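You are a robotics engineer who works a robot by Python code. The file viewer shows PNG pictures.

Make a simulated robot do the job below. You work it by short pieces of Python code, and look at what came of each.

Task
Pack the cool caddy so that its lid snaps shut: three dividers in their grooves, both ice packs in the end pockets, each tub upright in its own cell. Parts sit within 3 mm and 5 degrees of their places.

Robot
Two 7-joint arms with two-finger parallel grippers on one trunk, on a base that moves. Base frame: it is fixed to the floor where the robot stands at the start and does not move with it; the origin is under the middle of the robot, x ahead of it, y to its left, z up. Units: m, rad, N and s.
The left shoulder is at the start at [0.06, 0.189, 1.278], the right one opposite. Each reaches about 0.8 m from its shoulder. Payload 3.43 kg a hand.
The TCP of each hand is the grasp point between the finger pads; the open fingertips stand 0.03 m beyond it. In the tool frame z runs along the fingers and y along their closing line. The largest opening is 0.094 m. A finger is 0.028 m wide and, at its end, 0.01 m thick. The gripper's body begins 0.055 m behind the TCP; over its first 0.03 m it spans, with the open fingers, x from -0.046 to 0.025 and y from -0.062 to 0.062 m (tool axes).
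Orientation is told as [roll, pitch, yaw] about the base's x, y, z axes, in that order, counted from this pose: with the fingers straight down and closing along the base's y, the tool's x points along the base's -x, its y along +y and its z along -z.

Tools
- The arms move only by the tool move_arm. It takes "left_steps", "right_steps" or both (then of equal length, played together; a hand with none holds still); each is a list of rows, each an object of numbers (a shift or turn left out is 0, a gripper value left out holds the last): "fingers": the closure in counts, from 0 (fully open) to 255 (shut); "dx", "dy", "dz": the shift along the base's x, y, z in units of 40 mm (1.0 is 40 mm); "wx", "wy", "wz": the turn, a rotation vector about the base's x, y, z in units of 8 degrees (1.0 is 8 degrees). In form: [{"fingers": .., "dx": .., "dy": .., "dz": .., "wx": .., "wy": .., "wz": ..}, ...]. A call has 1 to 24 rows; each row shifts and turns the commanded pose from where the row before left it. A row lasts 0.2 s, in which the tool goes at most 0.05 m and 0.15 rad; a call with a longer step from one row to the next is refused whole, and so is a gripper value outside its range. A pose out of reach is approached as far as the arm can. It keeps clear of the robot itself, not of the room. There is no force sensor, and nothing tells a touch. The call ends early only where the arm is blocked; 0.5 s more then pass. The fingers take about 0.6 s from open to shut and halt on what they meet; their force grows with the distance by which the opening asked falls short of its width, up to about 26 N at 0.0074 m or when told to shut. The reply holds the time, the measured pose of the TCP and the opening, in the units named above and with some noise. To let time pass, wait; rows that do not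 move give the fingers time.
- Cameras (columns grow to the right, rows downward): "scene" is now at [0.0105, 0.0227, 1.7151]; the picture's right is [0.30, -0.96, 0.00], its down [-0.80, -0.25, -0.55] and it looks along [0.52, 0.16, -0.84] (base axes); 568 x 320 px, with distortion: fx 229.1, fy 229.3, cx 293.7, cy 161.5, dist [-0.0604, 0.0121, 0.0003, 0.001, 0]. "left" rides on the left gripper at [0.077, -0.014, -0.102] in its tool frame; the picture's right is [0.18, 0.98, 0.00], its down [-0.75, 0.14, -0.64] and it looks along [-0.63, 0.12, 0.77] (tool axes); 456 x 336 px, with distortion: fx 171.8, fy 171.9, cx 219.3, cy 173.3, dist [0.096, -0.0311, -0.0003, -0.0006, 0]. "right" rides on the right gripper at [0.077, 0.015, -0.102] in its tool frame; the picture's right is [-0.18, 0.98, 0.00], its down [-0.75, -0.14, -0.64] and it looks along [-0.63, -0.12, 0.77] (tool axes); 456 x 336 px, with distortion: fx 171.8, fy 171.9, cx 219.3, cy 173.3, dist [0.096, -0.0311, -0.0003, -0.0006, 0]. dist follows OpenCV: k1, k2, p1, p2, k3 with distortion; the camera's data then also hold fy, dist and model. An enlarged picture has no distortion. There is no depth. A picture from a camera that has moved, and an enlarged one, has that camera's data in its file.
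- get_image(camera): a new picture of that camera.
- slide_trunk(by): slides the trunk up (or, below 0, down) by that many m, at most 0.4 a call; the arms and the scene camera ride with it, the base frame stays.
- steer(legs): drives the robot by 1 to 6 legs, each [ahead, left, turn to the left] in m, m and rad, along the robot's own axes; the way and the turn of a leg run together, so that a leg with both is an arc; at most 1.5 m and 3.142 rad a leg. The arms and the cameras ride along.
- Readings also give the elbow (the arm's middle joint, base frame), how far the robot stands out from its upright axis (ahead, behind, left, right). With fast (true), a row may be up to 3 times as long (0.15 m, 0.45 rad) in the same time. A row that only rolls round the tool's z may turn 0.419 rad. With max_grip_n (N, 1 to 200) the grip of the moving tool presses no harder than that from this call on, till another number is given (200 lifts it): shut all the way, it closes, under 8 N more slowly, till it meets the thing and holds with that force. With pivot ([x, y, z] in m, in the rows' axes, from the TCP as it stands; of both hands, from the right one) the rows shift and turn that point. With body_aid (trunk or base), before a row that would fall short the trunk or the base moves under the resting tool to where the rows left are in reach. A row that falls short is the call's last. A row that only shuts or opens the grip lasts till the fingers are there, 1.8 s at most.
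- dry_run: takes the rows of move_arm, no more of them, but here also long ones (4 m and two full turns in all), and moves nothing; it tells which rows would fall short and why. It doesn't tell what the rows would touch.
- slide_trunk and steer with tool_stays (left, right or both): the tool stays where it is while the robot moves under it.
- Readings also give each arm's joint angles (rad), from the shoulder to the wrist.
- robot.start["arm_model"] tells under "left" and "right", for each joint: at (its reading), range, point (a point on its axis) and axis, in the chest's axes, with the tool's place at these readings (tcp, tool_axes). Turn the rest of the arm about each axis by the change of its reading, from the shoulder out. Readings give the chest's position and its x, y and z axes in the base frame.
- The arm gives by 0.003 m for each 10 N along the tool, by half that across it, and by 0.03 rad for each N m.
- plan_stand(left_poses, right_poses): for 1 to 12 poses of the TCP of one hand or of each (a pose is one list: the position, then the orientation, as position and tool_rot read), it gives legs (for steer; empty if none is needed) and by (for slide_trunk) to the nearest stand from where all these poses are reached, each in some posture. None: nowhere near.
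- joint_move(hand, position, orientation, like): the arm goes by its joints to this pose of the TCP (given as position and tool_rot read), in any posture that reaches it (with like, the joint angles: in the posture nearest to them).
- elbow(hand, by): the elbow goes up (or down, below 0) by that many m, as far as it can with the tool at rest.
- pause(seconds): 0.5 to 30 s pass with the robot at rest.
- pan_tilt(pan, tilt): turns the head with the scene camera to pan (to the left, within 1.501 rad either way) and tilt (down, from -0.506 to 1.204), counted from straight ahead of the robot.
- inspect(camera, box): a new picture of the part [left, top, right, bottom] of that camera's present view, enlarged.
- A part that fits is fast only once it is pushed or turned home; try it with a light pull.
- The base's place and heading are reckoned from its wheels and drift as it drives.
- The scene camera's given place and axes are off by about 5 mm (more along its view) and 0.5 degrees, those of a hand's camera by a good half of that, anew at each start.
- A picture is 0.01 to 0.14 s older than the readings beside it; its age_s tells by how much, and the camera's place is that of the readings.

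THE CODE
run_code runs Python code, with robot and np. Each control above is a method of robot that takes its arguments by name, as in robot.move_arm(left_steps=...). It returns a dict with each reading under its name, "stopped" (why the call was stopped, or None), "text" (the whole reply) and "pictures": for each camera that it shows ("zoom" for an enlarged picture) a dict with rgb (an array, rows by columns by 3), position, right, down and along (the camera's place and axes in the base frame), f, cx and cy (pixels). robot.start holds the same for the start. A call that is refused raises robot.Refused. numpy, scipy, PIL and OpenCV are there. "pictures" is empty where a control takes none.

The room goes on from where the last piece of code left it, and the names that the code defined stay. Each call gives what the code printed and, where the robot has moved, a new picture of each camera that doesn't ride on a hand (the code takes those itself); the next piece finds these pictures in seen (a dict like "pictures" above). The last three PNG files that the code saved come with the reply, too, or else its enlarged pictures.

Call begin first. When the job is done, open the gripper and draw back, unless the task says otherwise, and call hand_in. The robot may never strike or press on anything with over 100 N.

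Request:
begin()

```text
The code runs in /workdir/runs/start0.
time: 0.0
left_position: [0.1747, 0.5289, 1.0718]
left_tool_rot: [0.0, 0.001, 0.0]
left_gripper_width: 0.094
left_joint angles: [1.244, 0.401, 0.44, 1.829, 0.0, 0.471, -1.244]
left_elbow: [0.1243, 0.3828, 1.5062]
right_position: [0.4068, -0.2781, 1.132]
right_tool_rot: [0.0, 0.001, 0.0]
right_gripper_width: 0.0939
right_joint angles: [0.255, 0.314, 0.314, 1.885, 0.0, 0.627, -0.255]
right_elbow: [0.2261, -0.2324, 1.535]
trunk travel left (down, up): [-0.85, 0.14]
robot x, y, heading: [-0.0013, 0.0005, -0.005]
stands out: [0.457, 0.23, 0.59, 0.34]
chest position: [0.0011, 0.0, 1.2776]
chest axes: [[1.0, 0.0, -0.0009], [0.0, 1.0, -0.0008], [0.0009, 0.0008, 1.0]]
head pan, tilt: [0.3, 0.99]
at 0 s; pictures: scene
```

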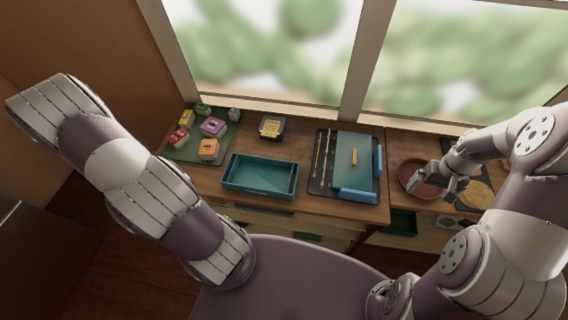

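```python
import numpy as np, cv2
from PIL import Image
print(robot.start.keys())
s=robot.start
print(s['pictures']['scene'].keys())
for k,v in s['pictures']['scene'].items():
    if k!='rgb': print(k,v)
print(s['arm_model'])
r=robot.inspect(camera='scene',box=[150,90,300,180])
r=robot.inspect(camera='scene',box=[210,130,320,210])
r=robot.inspect(camera='scene',box=[290,110,410,220])
print(r['text'])
```

```text
dict_keys(['stopped', 'text', 'time', 'left_position', 'left_tool_rot', 'left_gripper_width', 'left_joint angles', 'left_elbow', 'right_position', 'right_tool_rot', 'right_gripper_width', 'right_joint angles', 'right_elbow', 'trunk travel left (down, up)', 'robot x, y, heading', 'stands out', 'chest position', 'chest axes', 'head pan, tilt', 'pictures', 'arm_model'])
dict_keys(['position', 'right', 'down', 'along', 'f', 'cx', 'cy', 'fy', 'dist', 'model', 'age_s', 'rgb'])
position [0.0105 0.0227 1.7151]
right [ 2.958e-01 -9.553e-01  5.000e-04]
down [-0.7987 -0.2476 -0.5484]
along [ 0.524   0.1618 -0.8362]
f 229.1
cx 293.7
cy 161.5
fy 229.3
dist [-0.0604  0.0121  0.0003  0.001   0.    ]
model radial
age_s 0.108
{'left': {'at': [1.24512, 0.40177, 0.44017, 1.82841, -0.00017, 0.47106, -1.24494], 'range': [[-2.25147, 2.25147], [-0.31416, 2.70526], [-0.45379, 1.65806], [0.03491, 2.56563], [-2.86234, 2.86234], [-2.00713, 0.95993], [-3.00197, 3.00197]], 'point': [[0.059, 0.1879, -0.0994], [0.0589, 0.1878, 0.0006], [0.0787, 0.2465, 0.1468], [0.1239, 0.3806, 0.2268], [0.1464, 0.4471, 0.1655], [0.1733, 0.5263, 0.0017], [0.1733, 0.5264, -0.0683]], 'axis': [[-0.0009, -0.0008, 1.0], [-0.9474, 0.32, -0.0006], [-0.9474, 0.32, -0.0006], [-0.9474, 0.32, -0.0006], [-0.146, -0.4308, 0.8906], [-0.9474, 0.3201, -0.0005], [-0.0008, -0.0009, 1.0]], 'slides': [False, False, False, False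, False, False, False], 'tcp': [0.1734, 0.5265, -0.2033], 'tool_axes': [[-1.0, 0.0, -0.0008], [0.0, 1.0, 0.0009], [0.0008, 0.0009, -1.0]]}, 'right': {'at': [0.25499, 0.31468, 0.31468, 1.88565, -0.00017, 0.6264, -0.25482], 'range': [[-2.25147, 2.25147], [-0.31416, 2.70526], [-0.45379, 1.65806], [0.03491, 2.56563], [-2.86234, 2.86234], [-2.00713, 0.95993], [-3.00197, 3.00197]], 'point': [[0.059, -0.1897, -0.0997], [0.0589, -0.1898, 0.0003], [0.1063, -0.2023, 0.1513], [0.2238, -0.2331, 0.2593], [0.3001, -0.2529, 0.2096], [0.4046, -0.28, 0.0606], [0.4047, -0.2799, -0.0094]], 'axis': [[0.0009, 0.0008, -1.0], [0.2522, 0.9677, 0.001], [0.2522, 0.9677, 0.001], [0.2522, 0.9677, 0.001], [0.568, -0.1472, -0.8097], [0.2521, 0.9677, 0.0009], [0.0009, 0.0007, -1.0]], 'slides': [False, False, False, False, False, False, False], 'tcp': [0.4048, -0.2798, -0.1444], 'tool_axes': [[-1.0, 0.0, -0.0009], [0.0, 1.0, 0.0007], [0.0009, 0.0007, -1.0]]}}
2.85 times; it has an f, cx and cy of its own
at 0 s; pictures: 002_zoom.png, 003_zoom.png, 004_zoom.png
```

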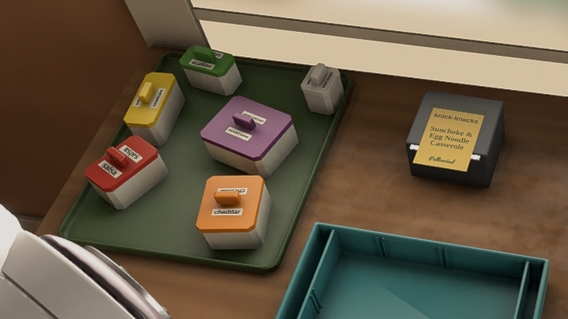

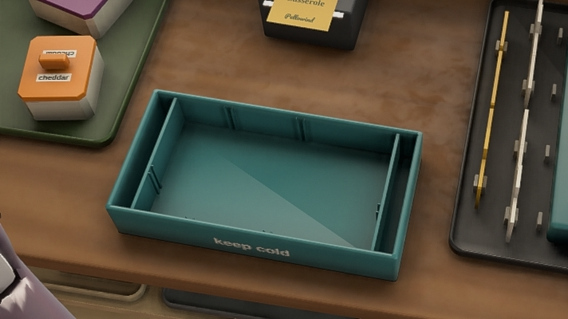

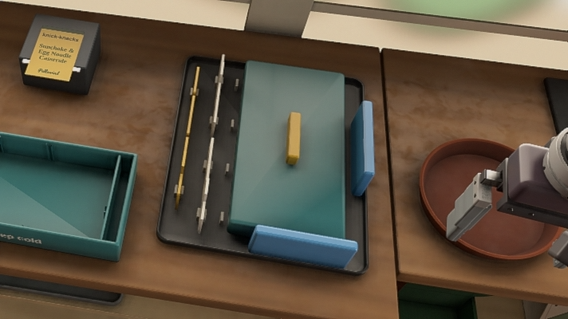

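```python
from scipy.spatial.transform import Rotation as Rot
import json, pickle
def Kd(p):
    K=np.array([[p['f'],0,p['cx']],[0,p.get('fy',p['f']),p['cy']],[0,0,1.]])
    d=np.array(p.get('dist',[0,0,0,0,0]),float) if p.get('dist') is not None else np.zeros(5)
    return K,d
def camR(p):
    return np.array([p['right'],p['down'],p['along']],float)
def ray(p,uv):
    K,d=Kd(p)
    n=cv2.undistortPointsIter(np.array([[uv]],float),K,d,None,None,(3,50,1e-9))[0,0]
    v=camR(p).T@np.array([n[0],n[1],1.])
    return np.array(p['position'],float),v/np.linalg.norm(v)
def hit(p,uv,z):
    o,v=ray(p,uv); return o+v*(z-o[2])/v[2]
def proj(p,P):
    K,d=Kd(p)
    P=np.atleast_2d(np.array(P,float))
    c=(P-np.array(p['position']))@camR(p).T
    uv,_=cv2.projectPoints(c,np.zeros(3),np.zeros(3),K,d)
    return uv[:,0]
def tri(obs):
    A=np.zeros((3,3));b=np.zeros(3);rs=[]
    for p,uv in obs:
        o,v=ray(p,uv);M=np.eye(3)-np.outer(v,v);A+=M;b+=M@o;rs.append((o,M))
    X=np.linalg.solve(A,b)
    return X,[round(float(np.linalg.norm(M@(X-o))),4) for o,M in rs]
np.set_printoptions(precision=4,suppress=True,linewidth=150)
Z={}
def zoom(cam,box,name=None):
    r=robot.inspect(camera=cam,box=[int(b) for b in box]); p=r['pictures']['zoom']
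    if name: Z[name]=p
    return p
p=zoom('scene',[295,120,355,205],'a'); print({k:v for k,v in p.items() if k!='rgb'},p['rgb'].shape)
zoom('scene',[325,125,390,208],'b');zoom('scene',[215,148,305,200],'c')
```

```text
{'position': array([0.0105, 0.0227, 1.7151]), 'right': array([ 0.2958, -0.9553,  0.0005]), 'down': array([-0.7987, -0.2476, -0.5484]), 'along': array([ 0.524 ,  0.1618, -0.8362]), 'f': 855.7, 'cx': 166.4, 'cy': 155.6, 'age_s': 0.108} (319, 568, 3)
at 0 s; pictures: 005_zoom.png, 006_zoom.png, 007_zoom.png
```

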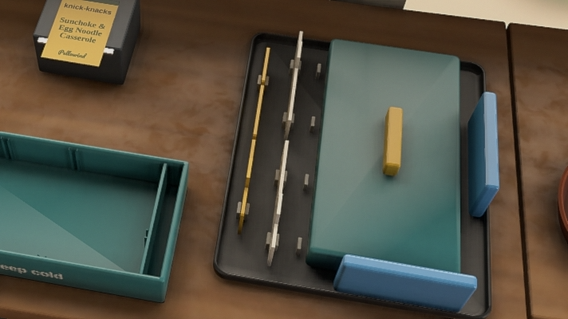

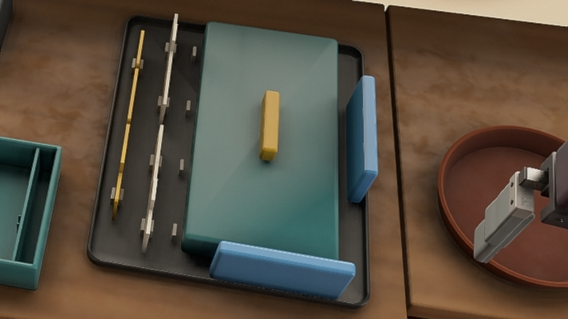

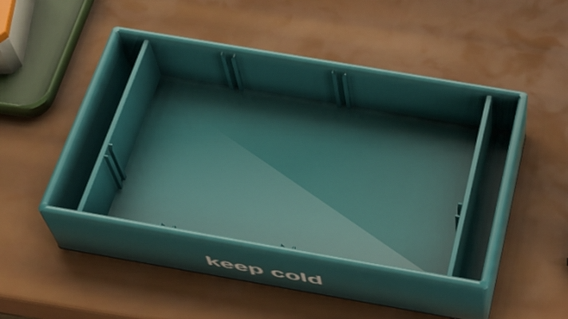

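```python
S0=s['pictures']['scene']
def snap(cam,name=None,scale=2):
    r=robot.get_image(camera=cam); p=r['pictures'][cam]
    if name: Z[name]=p
    im=Image.fromarray(p['rgb']); im=im.resize((im.width*scale,im.height*scale),Image.LANCZOS); im.save(f'{name or cam}.png')
    return p
p=snap('right','r0');print({k:v for k,v in p.items() if k!='rgb'})
p=snap('left','l0');print({k:v for k,v in p.items() if k!='rgb'})
p=snap('scene','s0')
for z in (0.75,0.8,0.85,0.9):
    print(z,[hit(S0,uv,z) for uv in [(260,175),(205,135),(345,165),(260,207)]])
```

```text
{'position': array([ 0.329 , -0.2639,  1.2347]), 'right': array([ 0.184 ,  0.9829, -0.0009]), 'down': array([ 0.754 , -0.1405,  0.6416]), 'along': array([ 0.6305, -0.1187, -0.767 ]), 'f': 171.8, 'cx': 219.3, 'cy': 173.3, 'fy': 171.9, 'dist': array([ 0.096 , -0.0311, -0.0003, -0.0006,  0.    ]), 'model': 'radial', 'age_s': 0.085}
{'position': array([0.097 , 0.5131, 1.1729]), 'right': array([-0.1837,  0.983 , -0.0006]), 'down': array([0.7532, 0.1412, 0.6425]), 'along': array([ 0.6317,  0.1176, -0.7663]), 'f': 171.8, 'cx': 219.3, 'cy': 173.3, 'fy': 171.9, 'dist': array([ 0.096 , -0.0311, -0.0003, -0.0006,  0.    ]), 'model': 'radial', 'age_s': 0.097}
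0.75 [array([0.4919, 0.3427, 0.75  ]), array([0.6372, 0.7284, 0.75  ]), array([ 0.6713, -0.0418,  0.75  ]), array([0.3384, 0.2816, 0.75  ])]
0.8 [array([0.467 , 0.3261, 0.8   ]), array([0.6048, 0.6918, 0.8   ]), array([ 0.637 , -0.0384,  0.8   ]), array([0.3214, 0.2682, 0.8   ])]
0.85 [array([0.4421, 0.3095, 0.85  ]), array([0.5723, 0.6553, 0.85  ]), array([ 0.6028, -0.0351,  0.85  ]), array([0.3044, 0.2547, 0.85  ])]
0.9 [array([0.4171, 0.293 , 0.9   ]), array([0.5398, 0.6187, 0.9   ]), array([ 0.5686, -0.0317,  0.9   ]), array([0.2874, 0.2413, 0.9   ])]
at 0 s; pictures: r0.png, l0.png, s0.png
```

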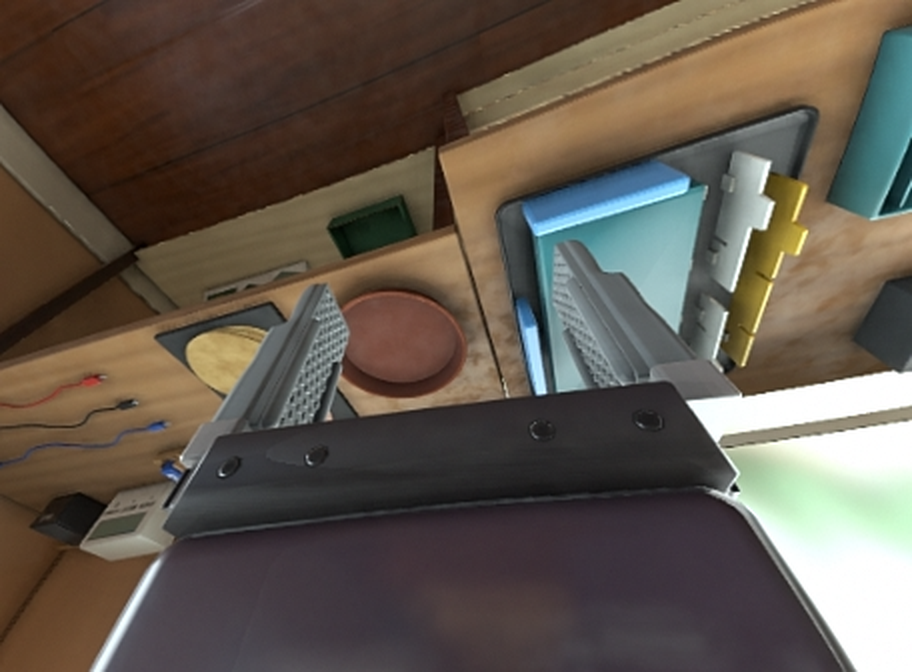

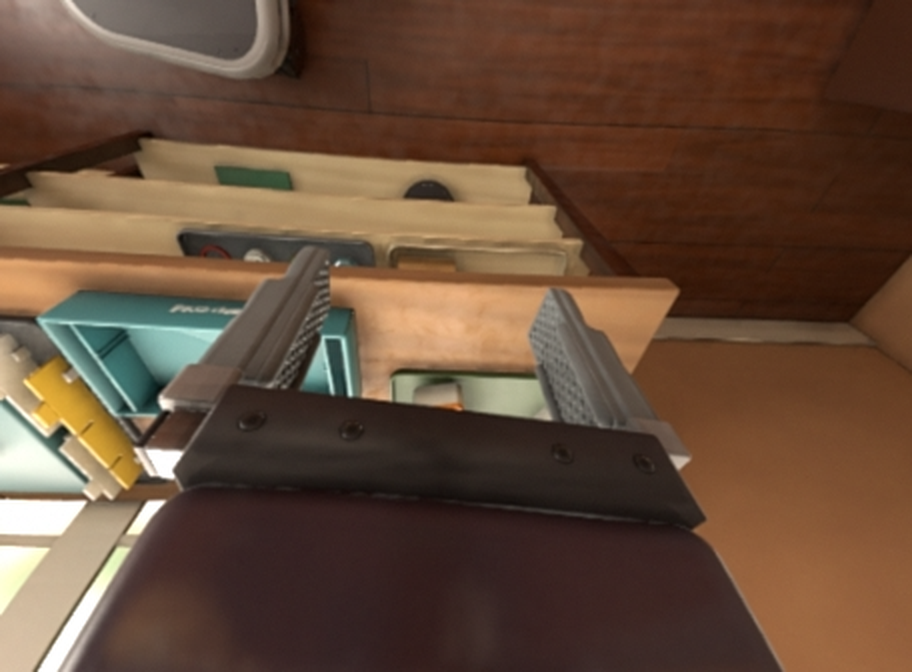

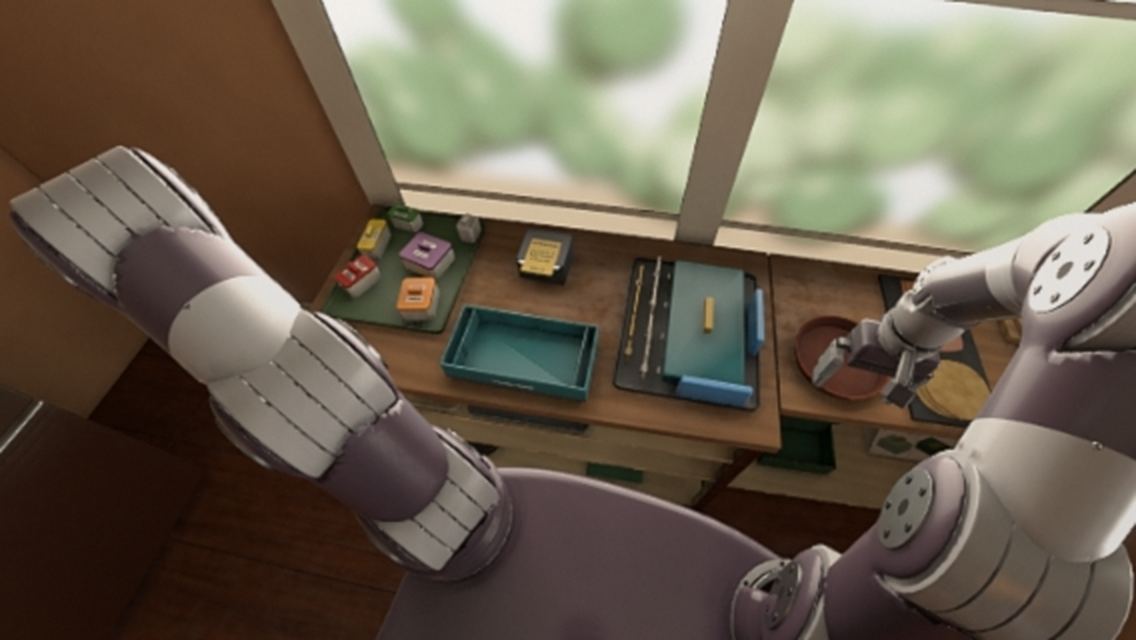

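```python
print(tri([(Z['s0'],(780/2,450/2)),(Z['r0'],(441/2,152/2))]))
print(tri([(Z['s0'],(614/2,386/2)),(Z['r0'],(815/2,110/2))]))
print(tri([(Z['s0'],(758/2,407/2)),(Z['r0'],(498/2,208/2))]))
print(tri([(Z['s0'],(586/2,402/2)),(Z['l0'],(80/2,292/2))]))
print(tri([(Z['s0'],(442/2,329/2)),(Z['l0'],(394/2,373/2))]))
```

```text
(array([ 0.4189, -0.2786,  0.7664]), [0.0005, 0.0005])
(array([0.4496, 0.0966, 0.7962]), [0.004, 0.004])
(array([ 0.4891, -0.2176,  0.7902]), [0.0023, 0.0023])
(array([0.3913, 0.1434, 0.8047]), [0.0039, 0.0039])
(array([0.4549, 0.515 , 0.816 ]), [0.0024, 0.0024])
at 0 s; pictures: none, as the robot has not moved
```

```python
def ortho(p,z,xr,yr,res=0.001,name=None,grid=0.05):
    xs=np.arange(xr[1],xr[0],-res); ys=np.arange(yr[1],yr[0],-res)
    X,Y=np.meshgrid(xs,ys,indexing='ij')
    P=np.stack([X.ravel(),Y.ravel(),np.full(X.size,z)],1)
    K,d=Kd(p); c=(P-np.array(p['position']))@camR(p).T
    x=c[:,0]/c[:,2];y=c[:,1]/c[:,2];r2=x*x+y*y
    k=1+d[0]*r2+d[1]*r2*r2
    xd=x*k+2*d[2]*x*y+d[3]*(r2+2*x*x); yd=y*k+d[2]*(r2+2*y*y)+2*d[3]*x*y
    u=K[0,0]*xd+K[0,2];v=K[1,1]*yd+K[1,2]
    bad=(c[:,2]<=0.01)|(r2>3.2); u[bad]=-9;v[bad]=-9
    im=cv2.remap(np.ascontiguousarray(p['rgb']),u.reshape(X.shape).astype(np.float32),v.reshape(X.shape).astype(np.float32),cv2.INTER_CUBIC)
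    if grid:
        ov=im.copy()
        for gx in np.arange(np.ceil(xr[0]/grid)*grid,xr[1],grid):
            i=int(round((xr[1]-gx)/res)); cv2.line(ov,(0,i),(im.shape[1],i),(255,255,255),1); cv2.putText(im,f'{gx:.2f}',(2,i-2),0,0.4,(255,255,0),1);cv2.putText(ov,f'{gx:.2f}',(2,i-2),0,0.4,(255,255,0),1)
        for gy in np.arange(np.ceil(yr[0]/grid)*grid,yr[1],grid):
            j=int(round((yr[1]-gy)/res)); cv2.line(ov,(j,0),(j,im.shape[0]),(255,255,255),1); cv2.putText(im,f'{gy:.2f}',(j+2,12),0,0.4,(255,255,0),1);cv2.putText(ov,f'{gy:.2f}',(j+2,12),0,0.4,(255,255,0),1)
        im=cv2.addWeighted(im,0.75,ov,0.25,0)
    if name: Image.fromarray(im).save(name+'.png')
    return im
ortho(Z['s0'],0.77,(0.1,0.95),(-0.45,0.95),0.00125,'o',0.1);
```

```text
at 0 s; pictures: o.png
```

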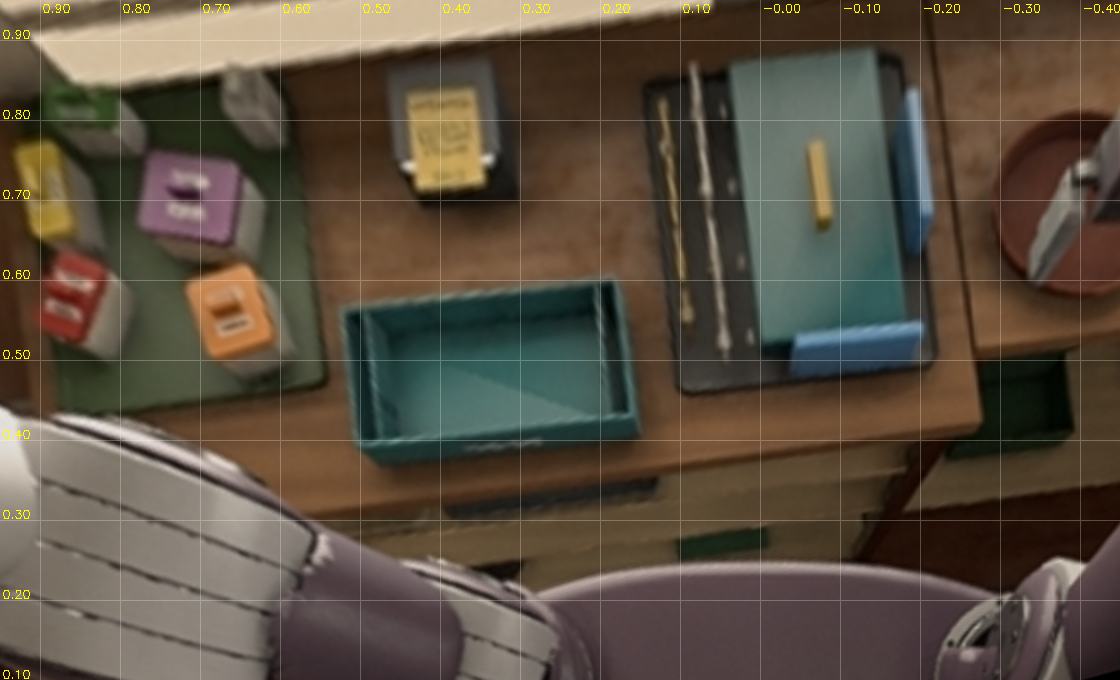

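```python
for z in (0.1,0.2,0.3):
    print(z,[hit(Z['l0'],np.array(uv)/2,z) for uv in [(285,50),(250,78),(100,45),(295,65)]])
for z in (0.75,0.77):print([hit(Z['l0'],np.array(uv)/2,z) for uv in [(678,287),(20,255)]])
print(tri([(Z['s0'],(780/2,450/2)),(Z['r0'],(441/2,152/2))]))
for P in ([0.78,0.80,0.86],[0.79,0.61,0.86],[0.66,0.85,0.86]):
    r=robot.plan_stand(left_poses=[P+[0,0,0]]); print(r['text'])
r=robot.plan_stand(left_poses=[[0.78,0.80,0.86,0,0,0],[0.47,0.32,0.86,0,0,0]],right_poses=[[0.47,0.32,0.86,0,0,0],[0.71,-0.19,0.86,0,0,0]]); print(r['text'])
r=robot.plan_stand(right_poses=[[0.47,0.32,0.86,0,0,0],[0.71,-0.19,0.86,0,0,0],[0.75,0.07,0.86,0,0,0]]); print(r['text'])
```

```text
0.1 [array([0.177 , 0.1706, 0.1   ]), array([0.2451, 0.0841, 0.1   ]), array([ 0.2516, -0.2335,  0.1   ]), array([0.199 , 0.1901, 0.1   ])]
0.2 [array([0.1695, 0.2025, 0.2   ]), array([0.2313, 0.1241, 0.2   ]), array([ 0.2372, -0.1639,  0.2   ]), array([0.1895, 0.2202, 0.2   ])]
0.3 [array([0.1621, 0.2344, 0.3   ]), array([0.2175, 0.1641, 0.3   ]), array([ 0.2228, -0.0943,  0.3   ]), array([0.18  , 0.2503, 0.3   ])]
[array([0.2822, 0.878 , 0.75  ]), array([0.3958, 0.0415, 0.75  ])]
[array([0.2734, 0.8607, 0.77  ]), array([0.3817, 0.0638, 0.77  ])]
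(array([ 0.4189, -0.2786,  0.7664]), [0.0005, 0.0005])
legs: None
by: None
legs: None
by: None
legs: [[0.0, 0.75, 0.0], [0.0, 0.0, -1.047]]
by: -0.2
legs: None
by: None
legs: [[0.075, 0.0, 0.0], [0.0, 0.0, 1.047]]
by: -0.2
at 0 s; pictures: scene
```

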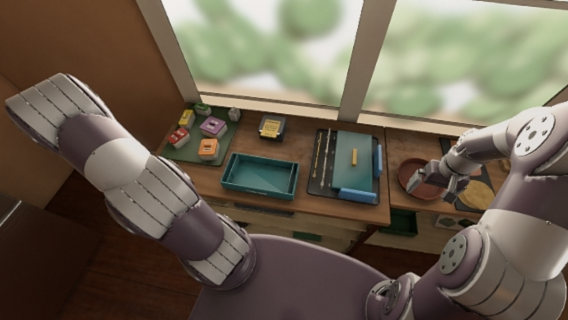

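```python
import time
R0=np.diag([-1.,1,-1])
def rpy2R(rpy): return Rot.from_euler('xyz',rpy).as_matrix()@R0
def R2rpy(R): return Rot.from_matrix(R@R0.T).as_euler('xyz')
ST={}
def upd(r):
    ST.update({k:v for k,v in r.items() if k not in('pictures',)}); return r
upd(s)
r=upd(robot.steer(legs=[[0,0,0.135],[0.085,0.20,0]])); print(r['text'])
```

```text
time: 2.9
left_position: [0.1588, 0.759, 1.0737]
left_tool_rot: [-0.003, 0.001, 0.132]
left_gripper_width: 0.094
left_joint angles: [1.244, 0.403, 0.44, 1.827, -0.002, 0.475, -1.243]
left_elbow: [0.1273, 0.6072, 1.5055]
right_position: [0.4942, -0.0101, 1.1331]
right_tool_rot: [-0.002, 0.002, 0.132]
right_gripper_width: 0.0939
right_joint angles: [0.253, 0.316, 0.314, 1.885, -0.002, 0.627, -0.251]
right_elbow: [0.3053, 0.011, 1.539]
trunk travel left (down, up): [-0.85, 0.14]
robot x, y, heading: [0.0544, 0.213, 0.132]
stands out: [0.457, 0.261, 0.591, 0.34]
chest position: [0.0561, 0.2137, 1.2774]
chest axes: [[0.9914, 0.1307, -0.0009], [-0.1307, 0.9914, -0.001], [0.0008, 0.0011, 1.0]]
head pan, tilt: [0.3, 0.99]
at 3 s; pictures: scene
```

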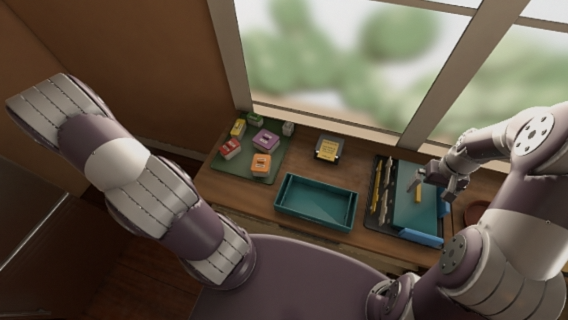

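```python
def pose(h): return np.array(ST[h+'_position'],float), rpy2R(ST[h+'_tool_rot'])
CMD={}
def sync(h): CMD[h]=pose(h)
sync('left');sync('right')
def mkrows(p0,Ra,p1,Rb,step=0.035,rstep=0.12,n=None):
    dp=np.array(p1)-p0; rv=Rot.from_matrix(Rb@Ra.T).as_rotvec()
    if n is None: n=max(1,int(np.ceil(max(np.linalg.norm(dp)/step,np.linalg.norm(rv)/rstep))))
    d=dp/n/0.04; w=rv/n/np.radians(8)
    return [dict(dx=float(d[0]),dy=float(d[1]),dz=float(d[2]),wx=float(w[0]),wy=float(w[1]),wz=float(w[2])) for _ in range(n)]
def brief(h):
    return f"{h} p={np.array(ST[h+'_position'])} rpy={np.array(ST[h+'_tool_rot'])} w={ST[h+'_gripper_width']} q={ST[h+'_joint angles']}"
def go(h,p=None,R=None,d=None,step=0.035,rstep=0.12,quiet=False,**kw):
    p0,Ra=CMD[h]
    if R is None: R=Ra
    R=np.array(R,float)
    if R.shape==(3,): R=rpy2R(R)
    p=np.array(p,float) if p is not None else p0.copy()
    if d is not None: p=p+np.array(d,float)
    rows=mkrows(p0,Ra,p,R,step,rstep)
    ok=True
    for i in range(0,len(rows),24):
        r=upd(robot.move_arm(**{h+'_steps':rows[i:i+24]},**kw))
        if r['stopped']:
            print('STOPPED',r['stopped']); ok=False; break
    pm,Rm=pose(h)
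    e=pm-p; er=Rot.from_matrix(Rm@R.T).as_rotvec()
    if ok: CMD[h]=(p,R)
    else: sync(h)
    if not quiet or not ok: print(brief(h),'err',np.round(e*1000,1),np.round(er,3))
    return ok
def grip(h,f,n=1,**kw):
    r=upd(robot.move_arm(**{h+'_steps':[dict(fingers=int(f))]+[{'dx':0}]*(n-1)},**kw))
    print(h,'width',ST[h+'_gripper_width'],r['stopped']); return ST[h+'_gripper_width']
def dry(h,p,R):
    p0,Ra=CMD[h]; R=np.array(R,float)
    if R.shape==(3,): R=rpy2R(R)
    rows=mkrows(p0,Ra,p,R,0.035,0.12)
    if len(rows)>24: rows=mkrows(p0,Ra,p,R,n=24)
    print(robot.dry_run(**{h+'_steps':rows})['text'])
dry('left',[0.45,0.36,1.05],[0,0,0.13])
dry('right',[0.60,0.10,1.02],[0,0,0.13])
```

```text
every row is in reach
every row is in reach
at 3 s; pictures: scene
```

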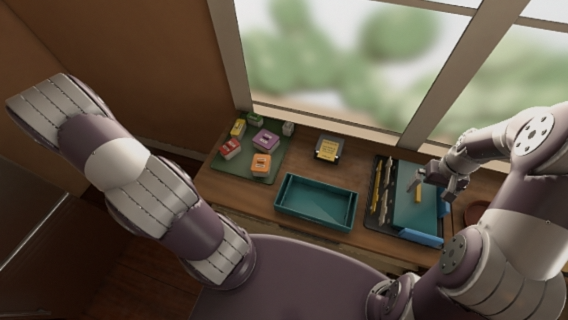

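```python
r=upd(robot.slide_trunk(by=-0.15,tool_stays='both')); print(r['text'])
r=upd(robot.pan_tilt(pan=0.05,tilt=0.95)); sync('left');sync('right')
p=snap('scene','s1')
```

```text
time: 4.8
left_position: [0.16, 0.759, 1.0744]
left_tool_rot: [-0.001, 0.001, 0.132]
left_gripper_width: 0.094
left_joint angles: [1.244, 0.22, 0.344, 1.833, -0.002, 0.745, -1.243]
left_elbow: [0.1187, 0.552, 1.4534]
right_position: [0.4939, -0.0104, 1.1335]
right_tool_rot: [-0.002, 0.001, 0.132]
right_gripper_width: 0.0939
right_joint angles: [0.253, 0.166, 0.234, 1.815, -0.002, 0.925, -0.251]
right_elbow: [0.2604, 0.0173, 1.4714]
right hand out of reach, approached as far as the arm can: row 1
trunk travel left (down, up): [-0.755, 0.235]
robot x, y, heading: [0.0544, 0.2129, 0.132]
stands out: [0.454, 0.261, 0.591, 0.34]
chest position: [0.0555, 0.2126, 1.184]
chest axes: [[0.9914, 0.1306, -0.0006], [-0.1306, 0.9914, -0.0007], [0.0005, 0.0007, 1.0]]
head pan, tilt: [0.3, 0.99]
at 6 s; pictures: scene, s1.png
```

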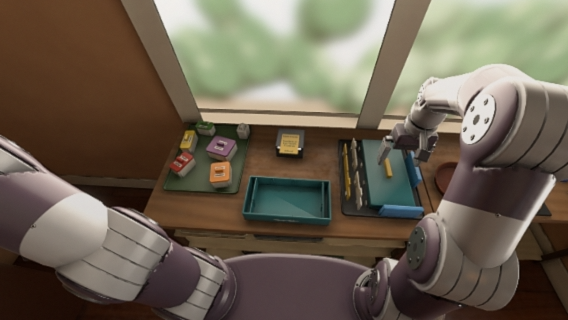

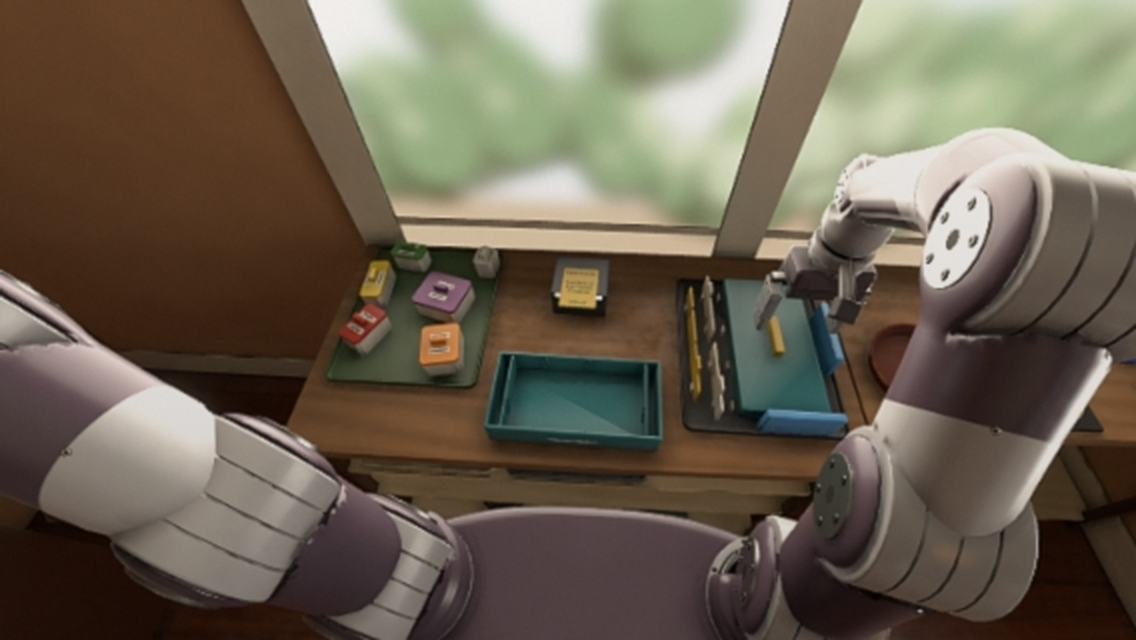

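```python
AM=s['arm_model']
def fk(h,q,full=False):
    m=AM[h]; R=np.eye(3); t=np.zeros(3); pts=[];axs=[]
    for i in range(7):
        a=np.array(m['axis'][i]);a=a/np.linalg.norm(a);pt=np.array(m['point'][i])
        pts.append(R@pt+t);axs.append(R@a)
        Ri=Rot.from_rotvec(a*(q[i]-m['at'][i])).as_matrix()
        t=R@(pt-Ri@pt)+t; R=R@Ri
    P=R@np.array(m['tcp'])+t; RR=R@np.array(m['tool_axes']).T
    return (P,RR,np.array(pts),np.array(axs)) if full else (P,RR)
def chest(): return np.array(ST['chest position']),np.array(ST['chest axes']).T
for h in('left','right'):
    c,Rc=chest();P,RR=fk(h,ST[h+'_joint angles']);print(c+Rc@P,ST[h+'_position'],R2rpy(Rc@RR))
zoom('scene',[238,170,336,226],'cad1');zoom('scene',[165,115,255,160],'tub1a');zoom('scene',[162,143,252,195],'tub1b')
```

```text
[0.1588 0.7572 1.0743] [0.16, 0.7591, 1.0739] [-0.0009  0.0016  0.1295]
[ 0.4934 -0.0116  1.133 ] [0.4942, -0.0092, 1.1332] [-0.0013  0.0007  0.1322]
at 6 s; pictures: 026_zoom.png, 027_zoom.png, 028_zoom.png
```

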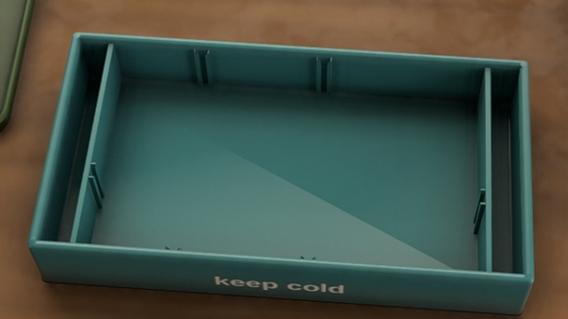

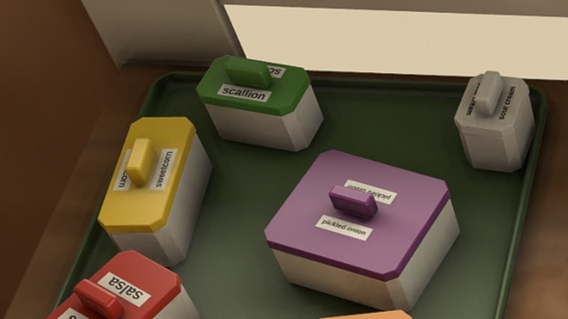

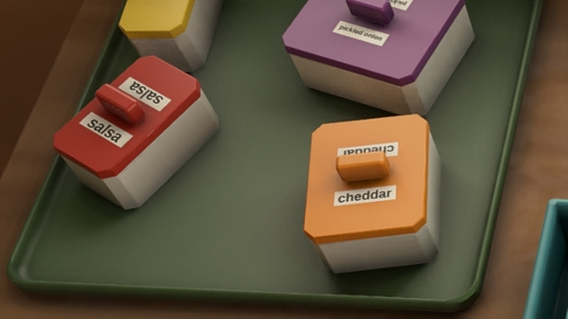

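```python
def hires(cam,box,mag,name=None,save=True):
    W,H=(568,320) if cam=='scene' else (456,336)
    tw,th=W/mag,H/mag
    l,t,r_,b=box
    nx=max(1,int(np.ceil((r_-l)/(tw*0.9)-0.11)));ny=max(1,int(np.ceil((b-t)/(th*0.9)-0.11)))
    xs=np.linspace(l+tw/2,r_-tw/2,nx) if nx>1 else [(l+r_)/2]; ys=np.linspace(t+th/2,b-th/2,ny) if ny>1 else [(t+b)/2]
    tiles=[]
    for y in ys:
        for x in xs:
            x=min(max(x,tw/2),W-tw/2); y_=min(max(y,th/2),H-th/2)
            tiles.append(zoom(cam,[round(x-tw/2),round(y_-th/2),round(x+tw/2),round(y_+th/2)]))
    f=float(np.median([q['f'] for q in tiles]))
    ex=np.array([[-q['cx']/q['f'],-q['cy']/q['f'],(q['rgb'].shape[1]-1-q['cx'])/q['f'],(q['rgb'].shape[0]-1-q['cy'])/q['f']] for q in tiles])
    cx=-ex[:,0].min()*f;cy=-ex[:,1].min()*f;w=int(ex[:,2].max()*f+cx)+1;hh=int(ex[:,3].max()*f+cy)+1
    acc=np.zeros((hh,w,3));ws=np.zeros((hh,w))
    for q in tiles:
        k=f/q['f'];M=np.array([[k,0,cx-k*q['cx']],[0,k,cy-k*q['cy']]])
        h_,w_=q['rgb'].shape[:2]
        wt=np.minimum.outer(np.minimum(np.arange(h_),np.arange(h_)[::-1]),np.minimum(np.arange(w_),np.arange(w_)[::-1])).astype(np.float32)+0.01
        a=cv2.warpAffine(q['rgb'].astype(np.float32),M,(w,hh),flags=cv2.INTER_CUBIC,borderMode=cv2.BORDER_REPLICATE);wq=cv2.warpAffine(wt,M,(w,hh))
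        acc+=a*wq[...,None];ws+=wq
    im=np.clip(acc/np.maximum(ws,1e-6)[...,None],0,255).astype(np.uint8)
    p=dict(rgb=im,f=f,cx=cx,cy=cy,cam=cam,ntiles=len(tiles))
    for k in('position','right','down','along'): p[k]=np.mean([q[k] for q in tiles],0)
    p['spread']=np.std([q['position'] for q in tiles],0)
    if name:
        Z[name]=p
        if save: Image.fromarray(im).save(name+'.png')
    return p
go('left',[0.30,0.60,1.05],[0,0,0.13])
go('left',[0.47,0.34,0.98],[0,0,0.13])
p=snap('left','l1')
t0=time.time();p=hires('left',[40,0,420,200],3,'L1');print(time.time()-t0,p['rgb'].shape,p['f'],p['spread'],p['ntiles'])
```

```text
left p=[0.3003 0.5997 1.0495] rpy=[-0.003  0.001  0.132] w=0.094 q=[0.609, 0.042, 0.45, 2.094, 0.0, 0.557, -0.609] err [ 0.3 -0.3 -0.5] [-0.003  0.001  0.002]
left p=[0.4679 0.3394 0.98  ] rpy=[-0.001  0.001  0.132] w=0.094 q=[-0.307, 0.447, 0.45, 1.702, 0.0, 0.543, 0.307] err [-2.1 -0.6  0. ] [-0.001  0.001  0.002]
4.538342714309692 (589, 1118, 3) 527.05 [0. 0. 0.] 6
at 11 s; pictures: scene, l1.png, L1.png
```

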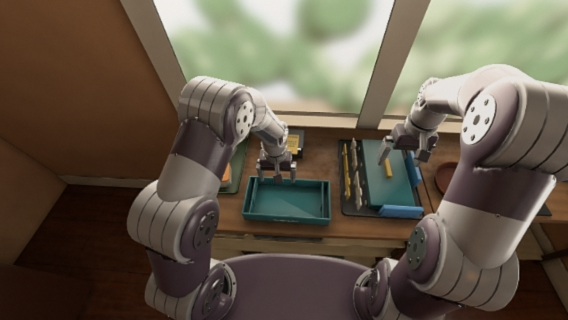

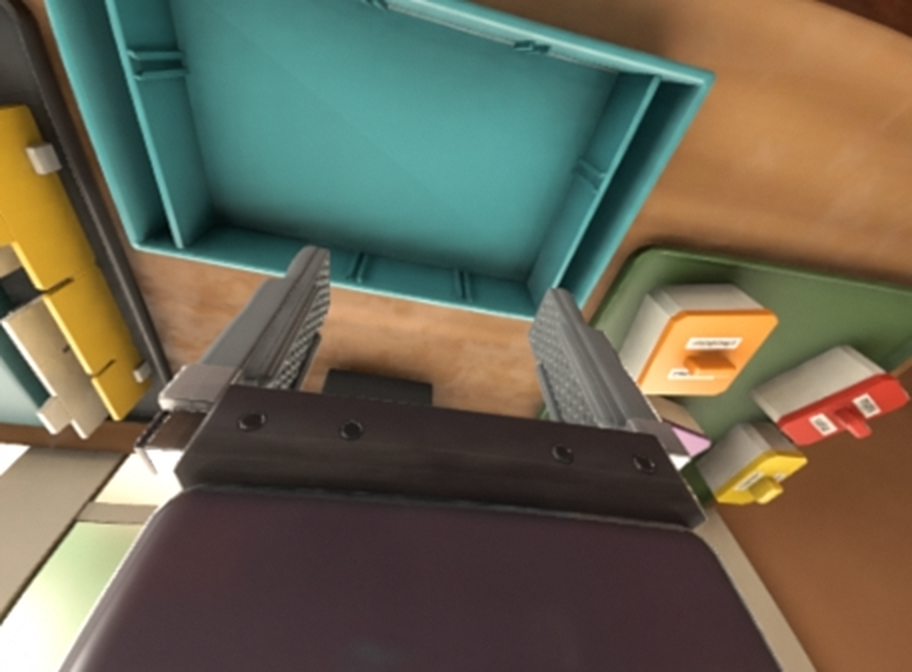

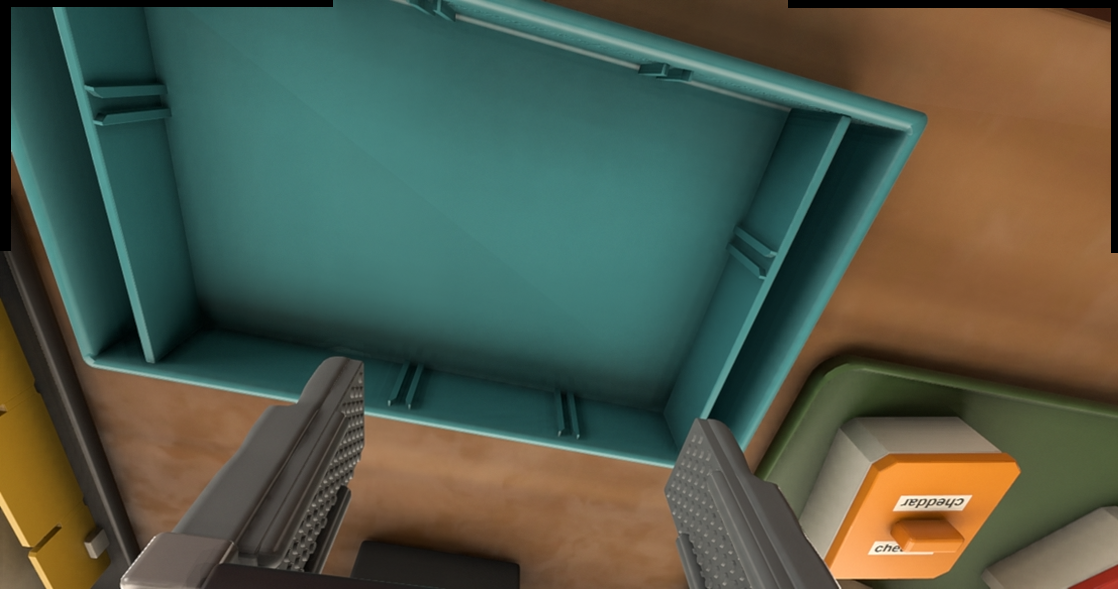

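```python
TP={}
def view(h,name,box=(0,0,456,200),mag=3,save=True):
    p=hires(h,list(box),mag,name,save); r=robot.get_image(camera=h); 
    p['tool']=pose(h); p['q']=ST[h+'_joint angles']; return p
Z['L1']['tool']=pose('left')
go('left',[0.42,0.32,1.0],[0,0.1,0.13]); view('left','L2')
go('left',[0.46,0.42,1.0],[0,0,0.13-1.4]); view('left','L3')
go('left',[0.52,0.36,1.0],[0,0,0.13-2.8]); view('left','L4')
print(robot.get_image(camera='left').keys())
```

```text
left p=[0.4202 0.3179 0.999 ] rpy=[0.004 0.104 0.132] w=0.094 q=[-0.374, 0.353, 0.452, 1.803, 0.058, 0.632, 0.326] err [ 0.2 -2.1 -1. ] [0.003 0.004 0.002]
left p=[0.458  0.4199 1.001 ] rpy=[ 0.002 -0.001 -1.275] w=0.094 q=[-0.098, 0.356, 0.457, 1.77, -0.002, 0.555, -1.309] err [-2.  -0.1  1. ] [-0.    -0.002 -0.005]
left p=[0.5168 0.3579 1.    ] rpy=[-0.001 -0.002 -2.667] w=0.094 q=[-0.244, 0.539, 0.374, 1.527, 0.002, 0.703, -2.559] err [-3.2 -2.1  0. ] [-0.     0.002  0.003]
dict_keys(['stopped', 'text', 'taken', 'pictures'])
at 18 s; pictures: scene, L2.png, L3.png, L4.png
```

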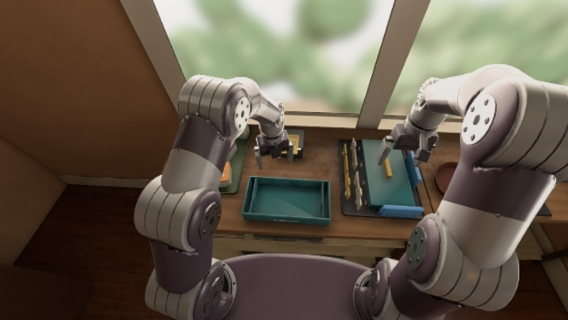

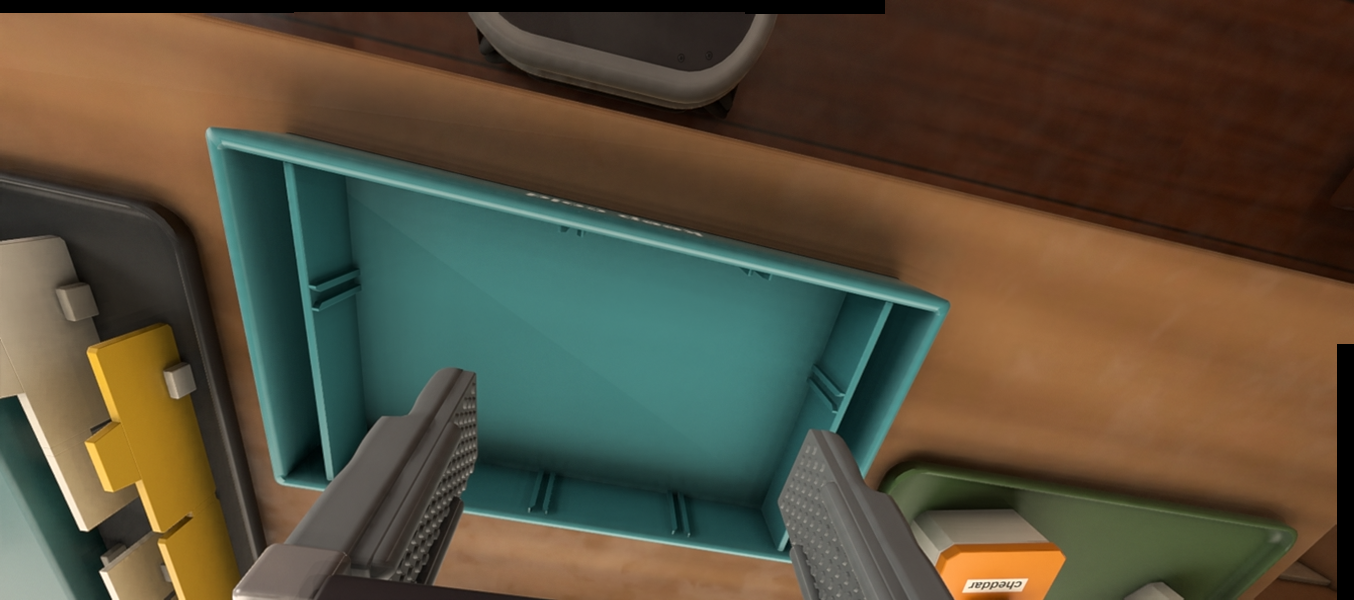

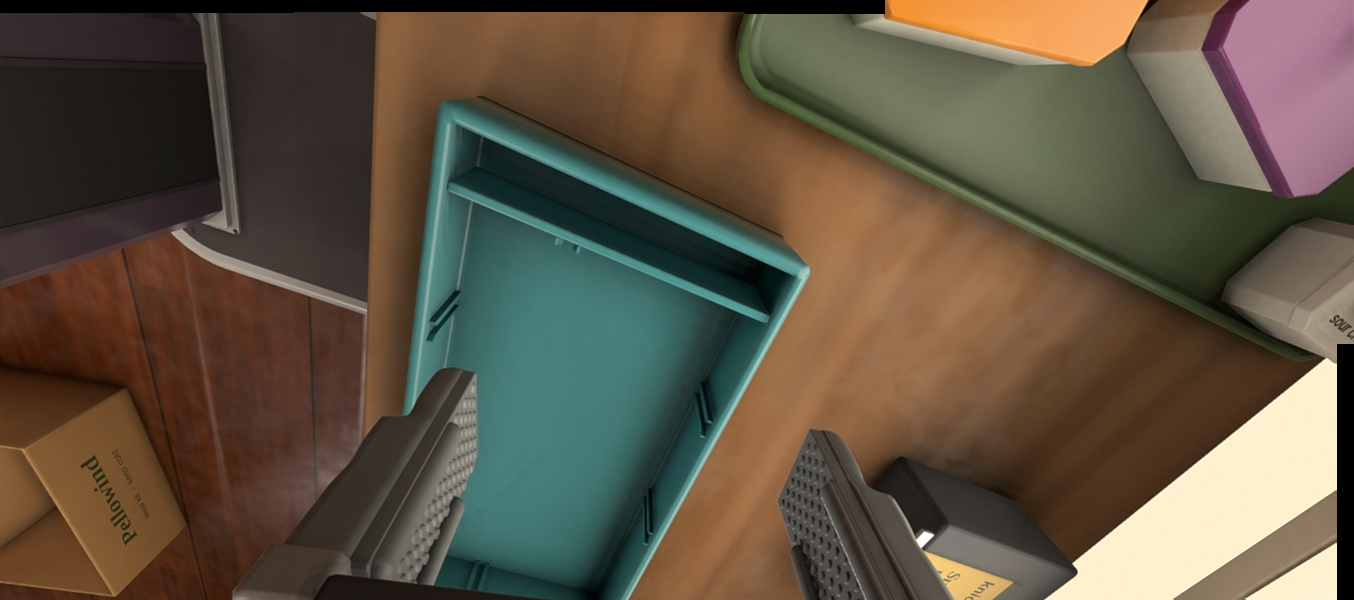

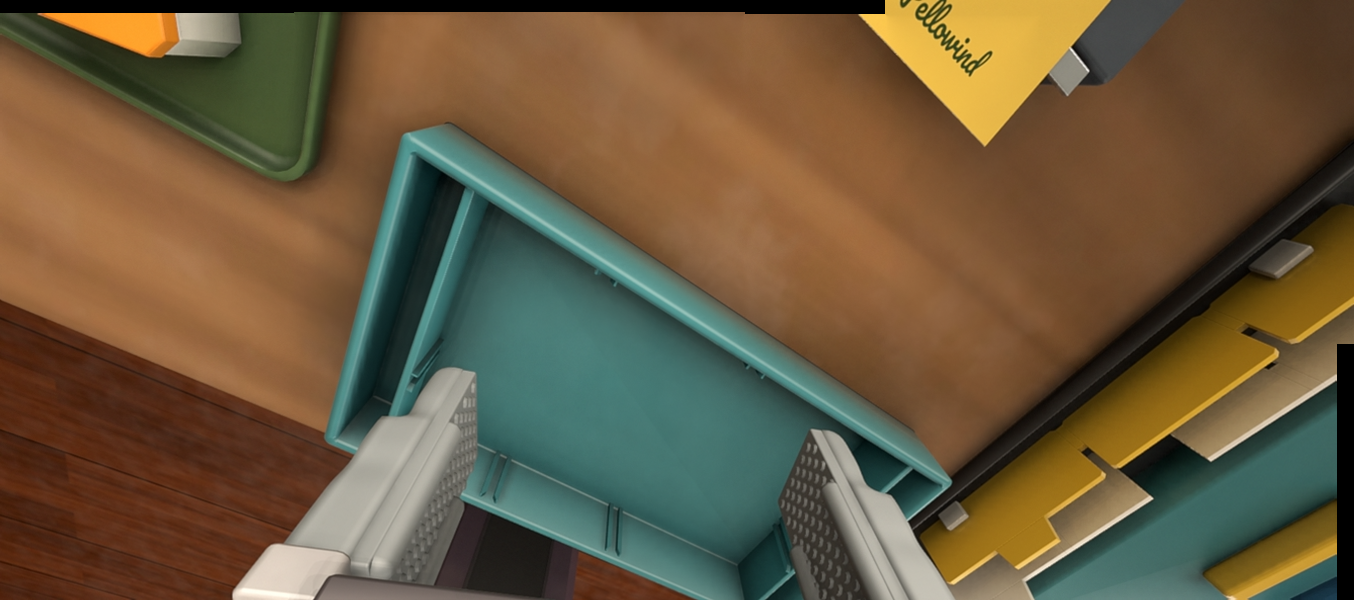

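```python
def T(*a): 
    X,e=tri([(Z[a[i]],a[i+1]) for i in range(0,len(a),2)]); return X,e
print('Rpart far',T('L2',(330,478),'L1',(151,361),'L4',(910,468)))
print('Lpart near',T('L2',(888,304),'L1',(846,118),'L3',(452,186)))
print('Lpart far',T('L2',(783,549),'L4',(469,190),'L3',(766,317)))
print('rim NL',T('L2',(948,301),'L1',(924,115),'L3',(443,103),'L4',(328,438)))
print('rim FL',T('L3',(808,269),'L4',(404,136),'cad1',(76,35)))
print('rim FR',T('L2',(279,481),'L1',(88,361),'L4',(949,484)))
print('rim NR',T('L2',(209,130),'cad1',(533,281)))
print('bottom NL',T('L3',(480,97),'cad1',(43,282)))
print('bottom FL',T('L3',(783,237),'L4',(449,123)))
print('floor FL',T('L1',(667,410),'L2',(763,506),'cad1',(122,77)))
for n in ['L1','L2','L3','L4']:
    p=Z[n];P,R=p['tool'];print(R.T@(p['position']-P), (camR(p)@R).ravel())
```

```text
Rpart far (array([0.5392, 0.1876, 0.8604]), [0.0021, 0.0016, 0.0012])
Lpart near (array([0.3714, 0.4246, 0.8541]), [0.0008, 0.0015, 0.0021])
Lpart far (array([0.5107, 0.4403, 0.8581]), [0.0015, 0.0006, 0.0011])
rim NL (array([0.3619, 0.4486, 0.8581]), [0.0013, 0.0026, 0.0018, 0.0021])
rim FL (array([0.5107, 0.4692, 0.8609]), [0.0032, 0.0027, 0.0056])
rim FR (array([0.5464, 0.1633, 0.8631]), [0.0017, 0.001, 0.0012])
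rim NR (array([0.3934, 0.1436, 0.8567]), [0.0041, 0.0041])
bottom NL (array([0.3567, 0.4548, 0.8   ]), [0.006, 0.006])
bottom FL (array([0.5132, 0.4668, 0.8041]), [0.0005, 0.0005])
floor FL (array([0.5361, 0.4613, 0.7618]), [0.0007, 0.002, 0.0014])
[ 0.0759 -0.0136 -0.1003] [ 0.1824  0.9833 -0.002  -0.755   0.1387 -0.641  -0.6299  0.1185  0.7676]
[ 0.0772 -0.0149 -0.1015] [ 0.1849  0.9828  0.0009 -0.7523  0.1421 -0.6432 -0.6323  0.1183  0.7657]
[ 0.0777 -0.0146 -0.1005] [ 0.1828  0.9832  0.0019 -0.754   0.1414 -0.6415 -0.6309  0.1158  0.7672]
[ 0.0786 -0.0148 -0.1021] [ 0.1822  0.9832  0.001  -0.7537  0.1403 -0.642  -0.6315  0.1162  0.7666]
at 18 s; pictures: none, as the robot has not moved
```

```python
for i in range(6):
    r=upd(robot.pause(seconds=0.5)); p=robot.get_image(camera='left')['pictures']['left']
    c,Rc=chest();Pf,RR=fk('left',ST['left_joint angles'])
    P,R=pose('left')
    print(P,ST['left_tool_rot'],p['position'],p['along'],R.T@(p['position']-P),c+Rc@Pf,c)
print(Z['L4']['position'],Z['L4']['along'],Z['L4']['tool'][0])
```

```text
[0.5168 0.3584 1.    ] [-0.001, -0.002, -2.666] [0.5798 0.4071 1.1023] [-0.5077 -0.3946 -0.7659] [ 0.0781 -0.0146 -0.1024] [0.5162 0.3573 1.0013] [0.0558 0.2116 1.1841]
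[0.5168 0.3584 1.0001] [-0.001, -0.002, -2.666] [0.5797 0.4071 1.1024] [-0.5075 -0.3947 -0.766 ] [ 0.078  -0.0146 -0.1024] [0.5161 0.3573 1.0013] [0.0557 0.2116 1.1841]
[0.5168 0.3584 1.0001] [-0.001, -0.002, -2.666] [0.5797 0.4071 1.1024] [-0.5074 -0.3948 -0.766 ] [ 0.078  -0.0146 -0.1024] [0.5161 0.3573 1.0013] [0.0557 0.2116 1.1841]
[0.5167 0.3584 1.0001] [-0.001, -0.002, -2.666] [0.5797 0.4071 1.1024] [-0.5075 -0.3948 -0.7659] [ 0.0781 -0.0146 -0.1024] [0.5161 0.3573 1.0013] [0.0557 0.2116 1.1841]
[0.5167 0.3584 1.0001] [-0.001, -0.002, -2.666] [0.5797 0.4071 1.1024] [-0.5075 -0.3948 -0.766 ] [ 0.0781 -0.0146 -0.1024] [0.5161 0.3573 1.0013] [0.0557 0.2116 1.1841]
[0.5168 0.3584 1.0001] [-0.001, -0.002, -2.666] [0.5797 0.4071 1.1024] [-0.5074 -0.3948 -0.766 ] [ 0.078  -0.0146 -0.1024] [0.5161 0.3573 1.0013] [0.0557 0.2116 1.1841]
[0.5802 0.407  1.102 ] [-0.5103 -0.392  -0.7655] [0.5168 0.3579 1.    ]
at 21 s; pictures: scene
```

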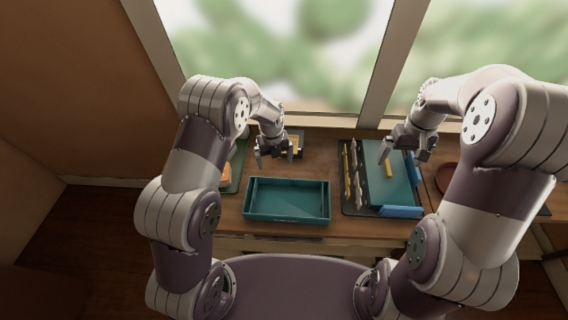

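```python
go('left',[0.47,0.36,0.97],[0,0,0.13-1.57])
go('left',[0.45,0.22,0.93],[0,0,0.13-1.57]); view('left','L5',mag=3)
hires('left',[130,0,310,130],6,'L5z');
```

```text
left p=[0.4684 0.3607 0.97  ] rpy=[ 0.     0.001 -1.438] w=0.094 q=[-0.257, 0.45, 0.483, 1.691, 0.0, 0.515, -1.312] err [-1.6  0.7  0. ] [0.001 0.    0.002]
left p=[0.4498 0.2189 0.9297] rpy=[-0.001  0.002 -1.441] w=0.094 q=[-0.614, 0.602, 0.485, 1.562, -0.003, 0.492, -0.955] err [-0.2 -1.1 -0.3] [ 0.002  0.001 -0.001]
at 26 s; pictures: scene, L5.png, L5z.png
```

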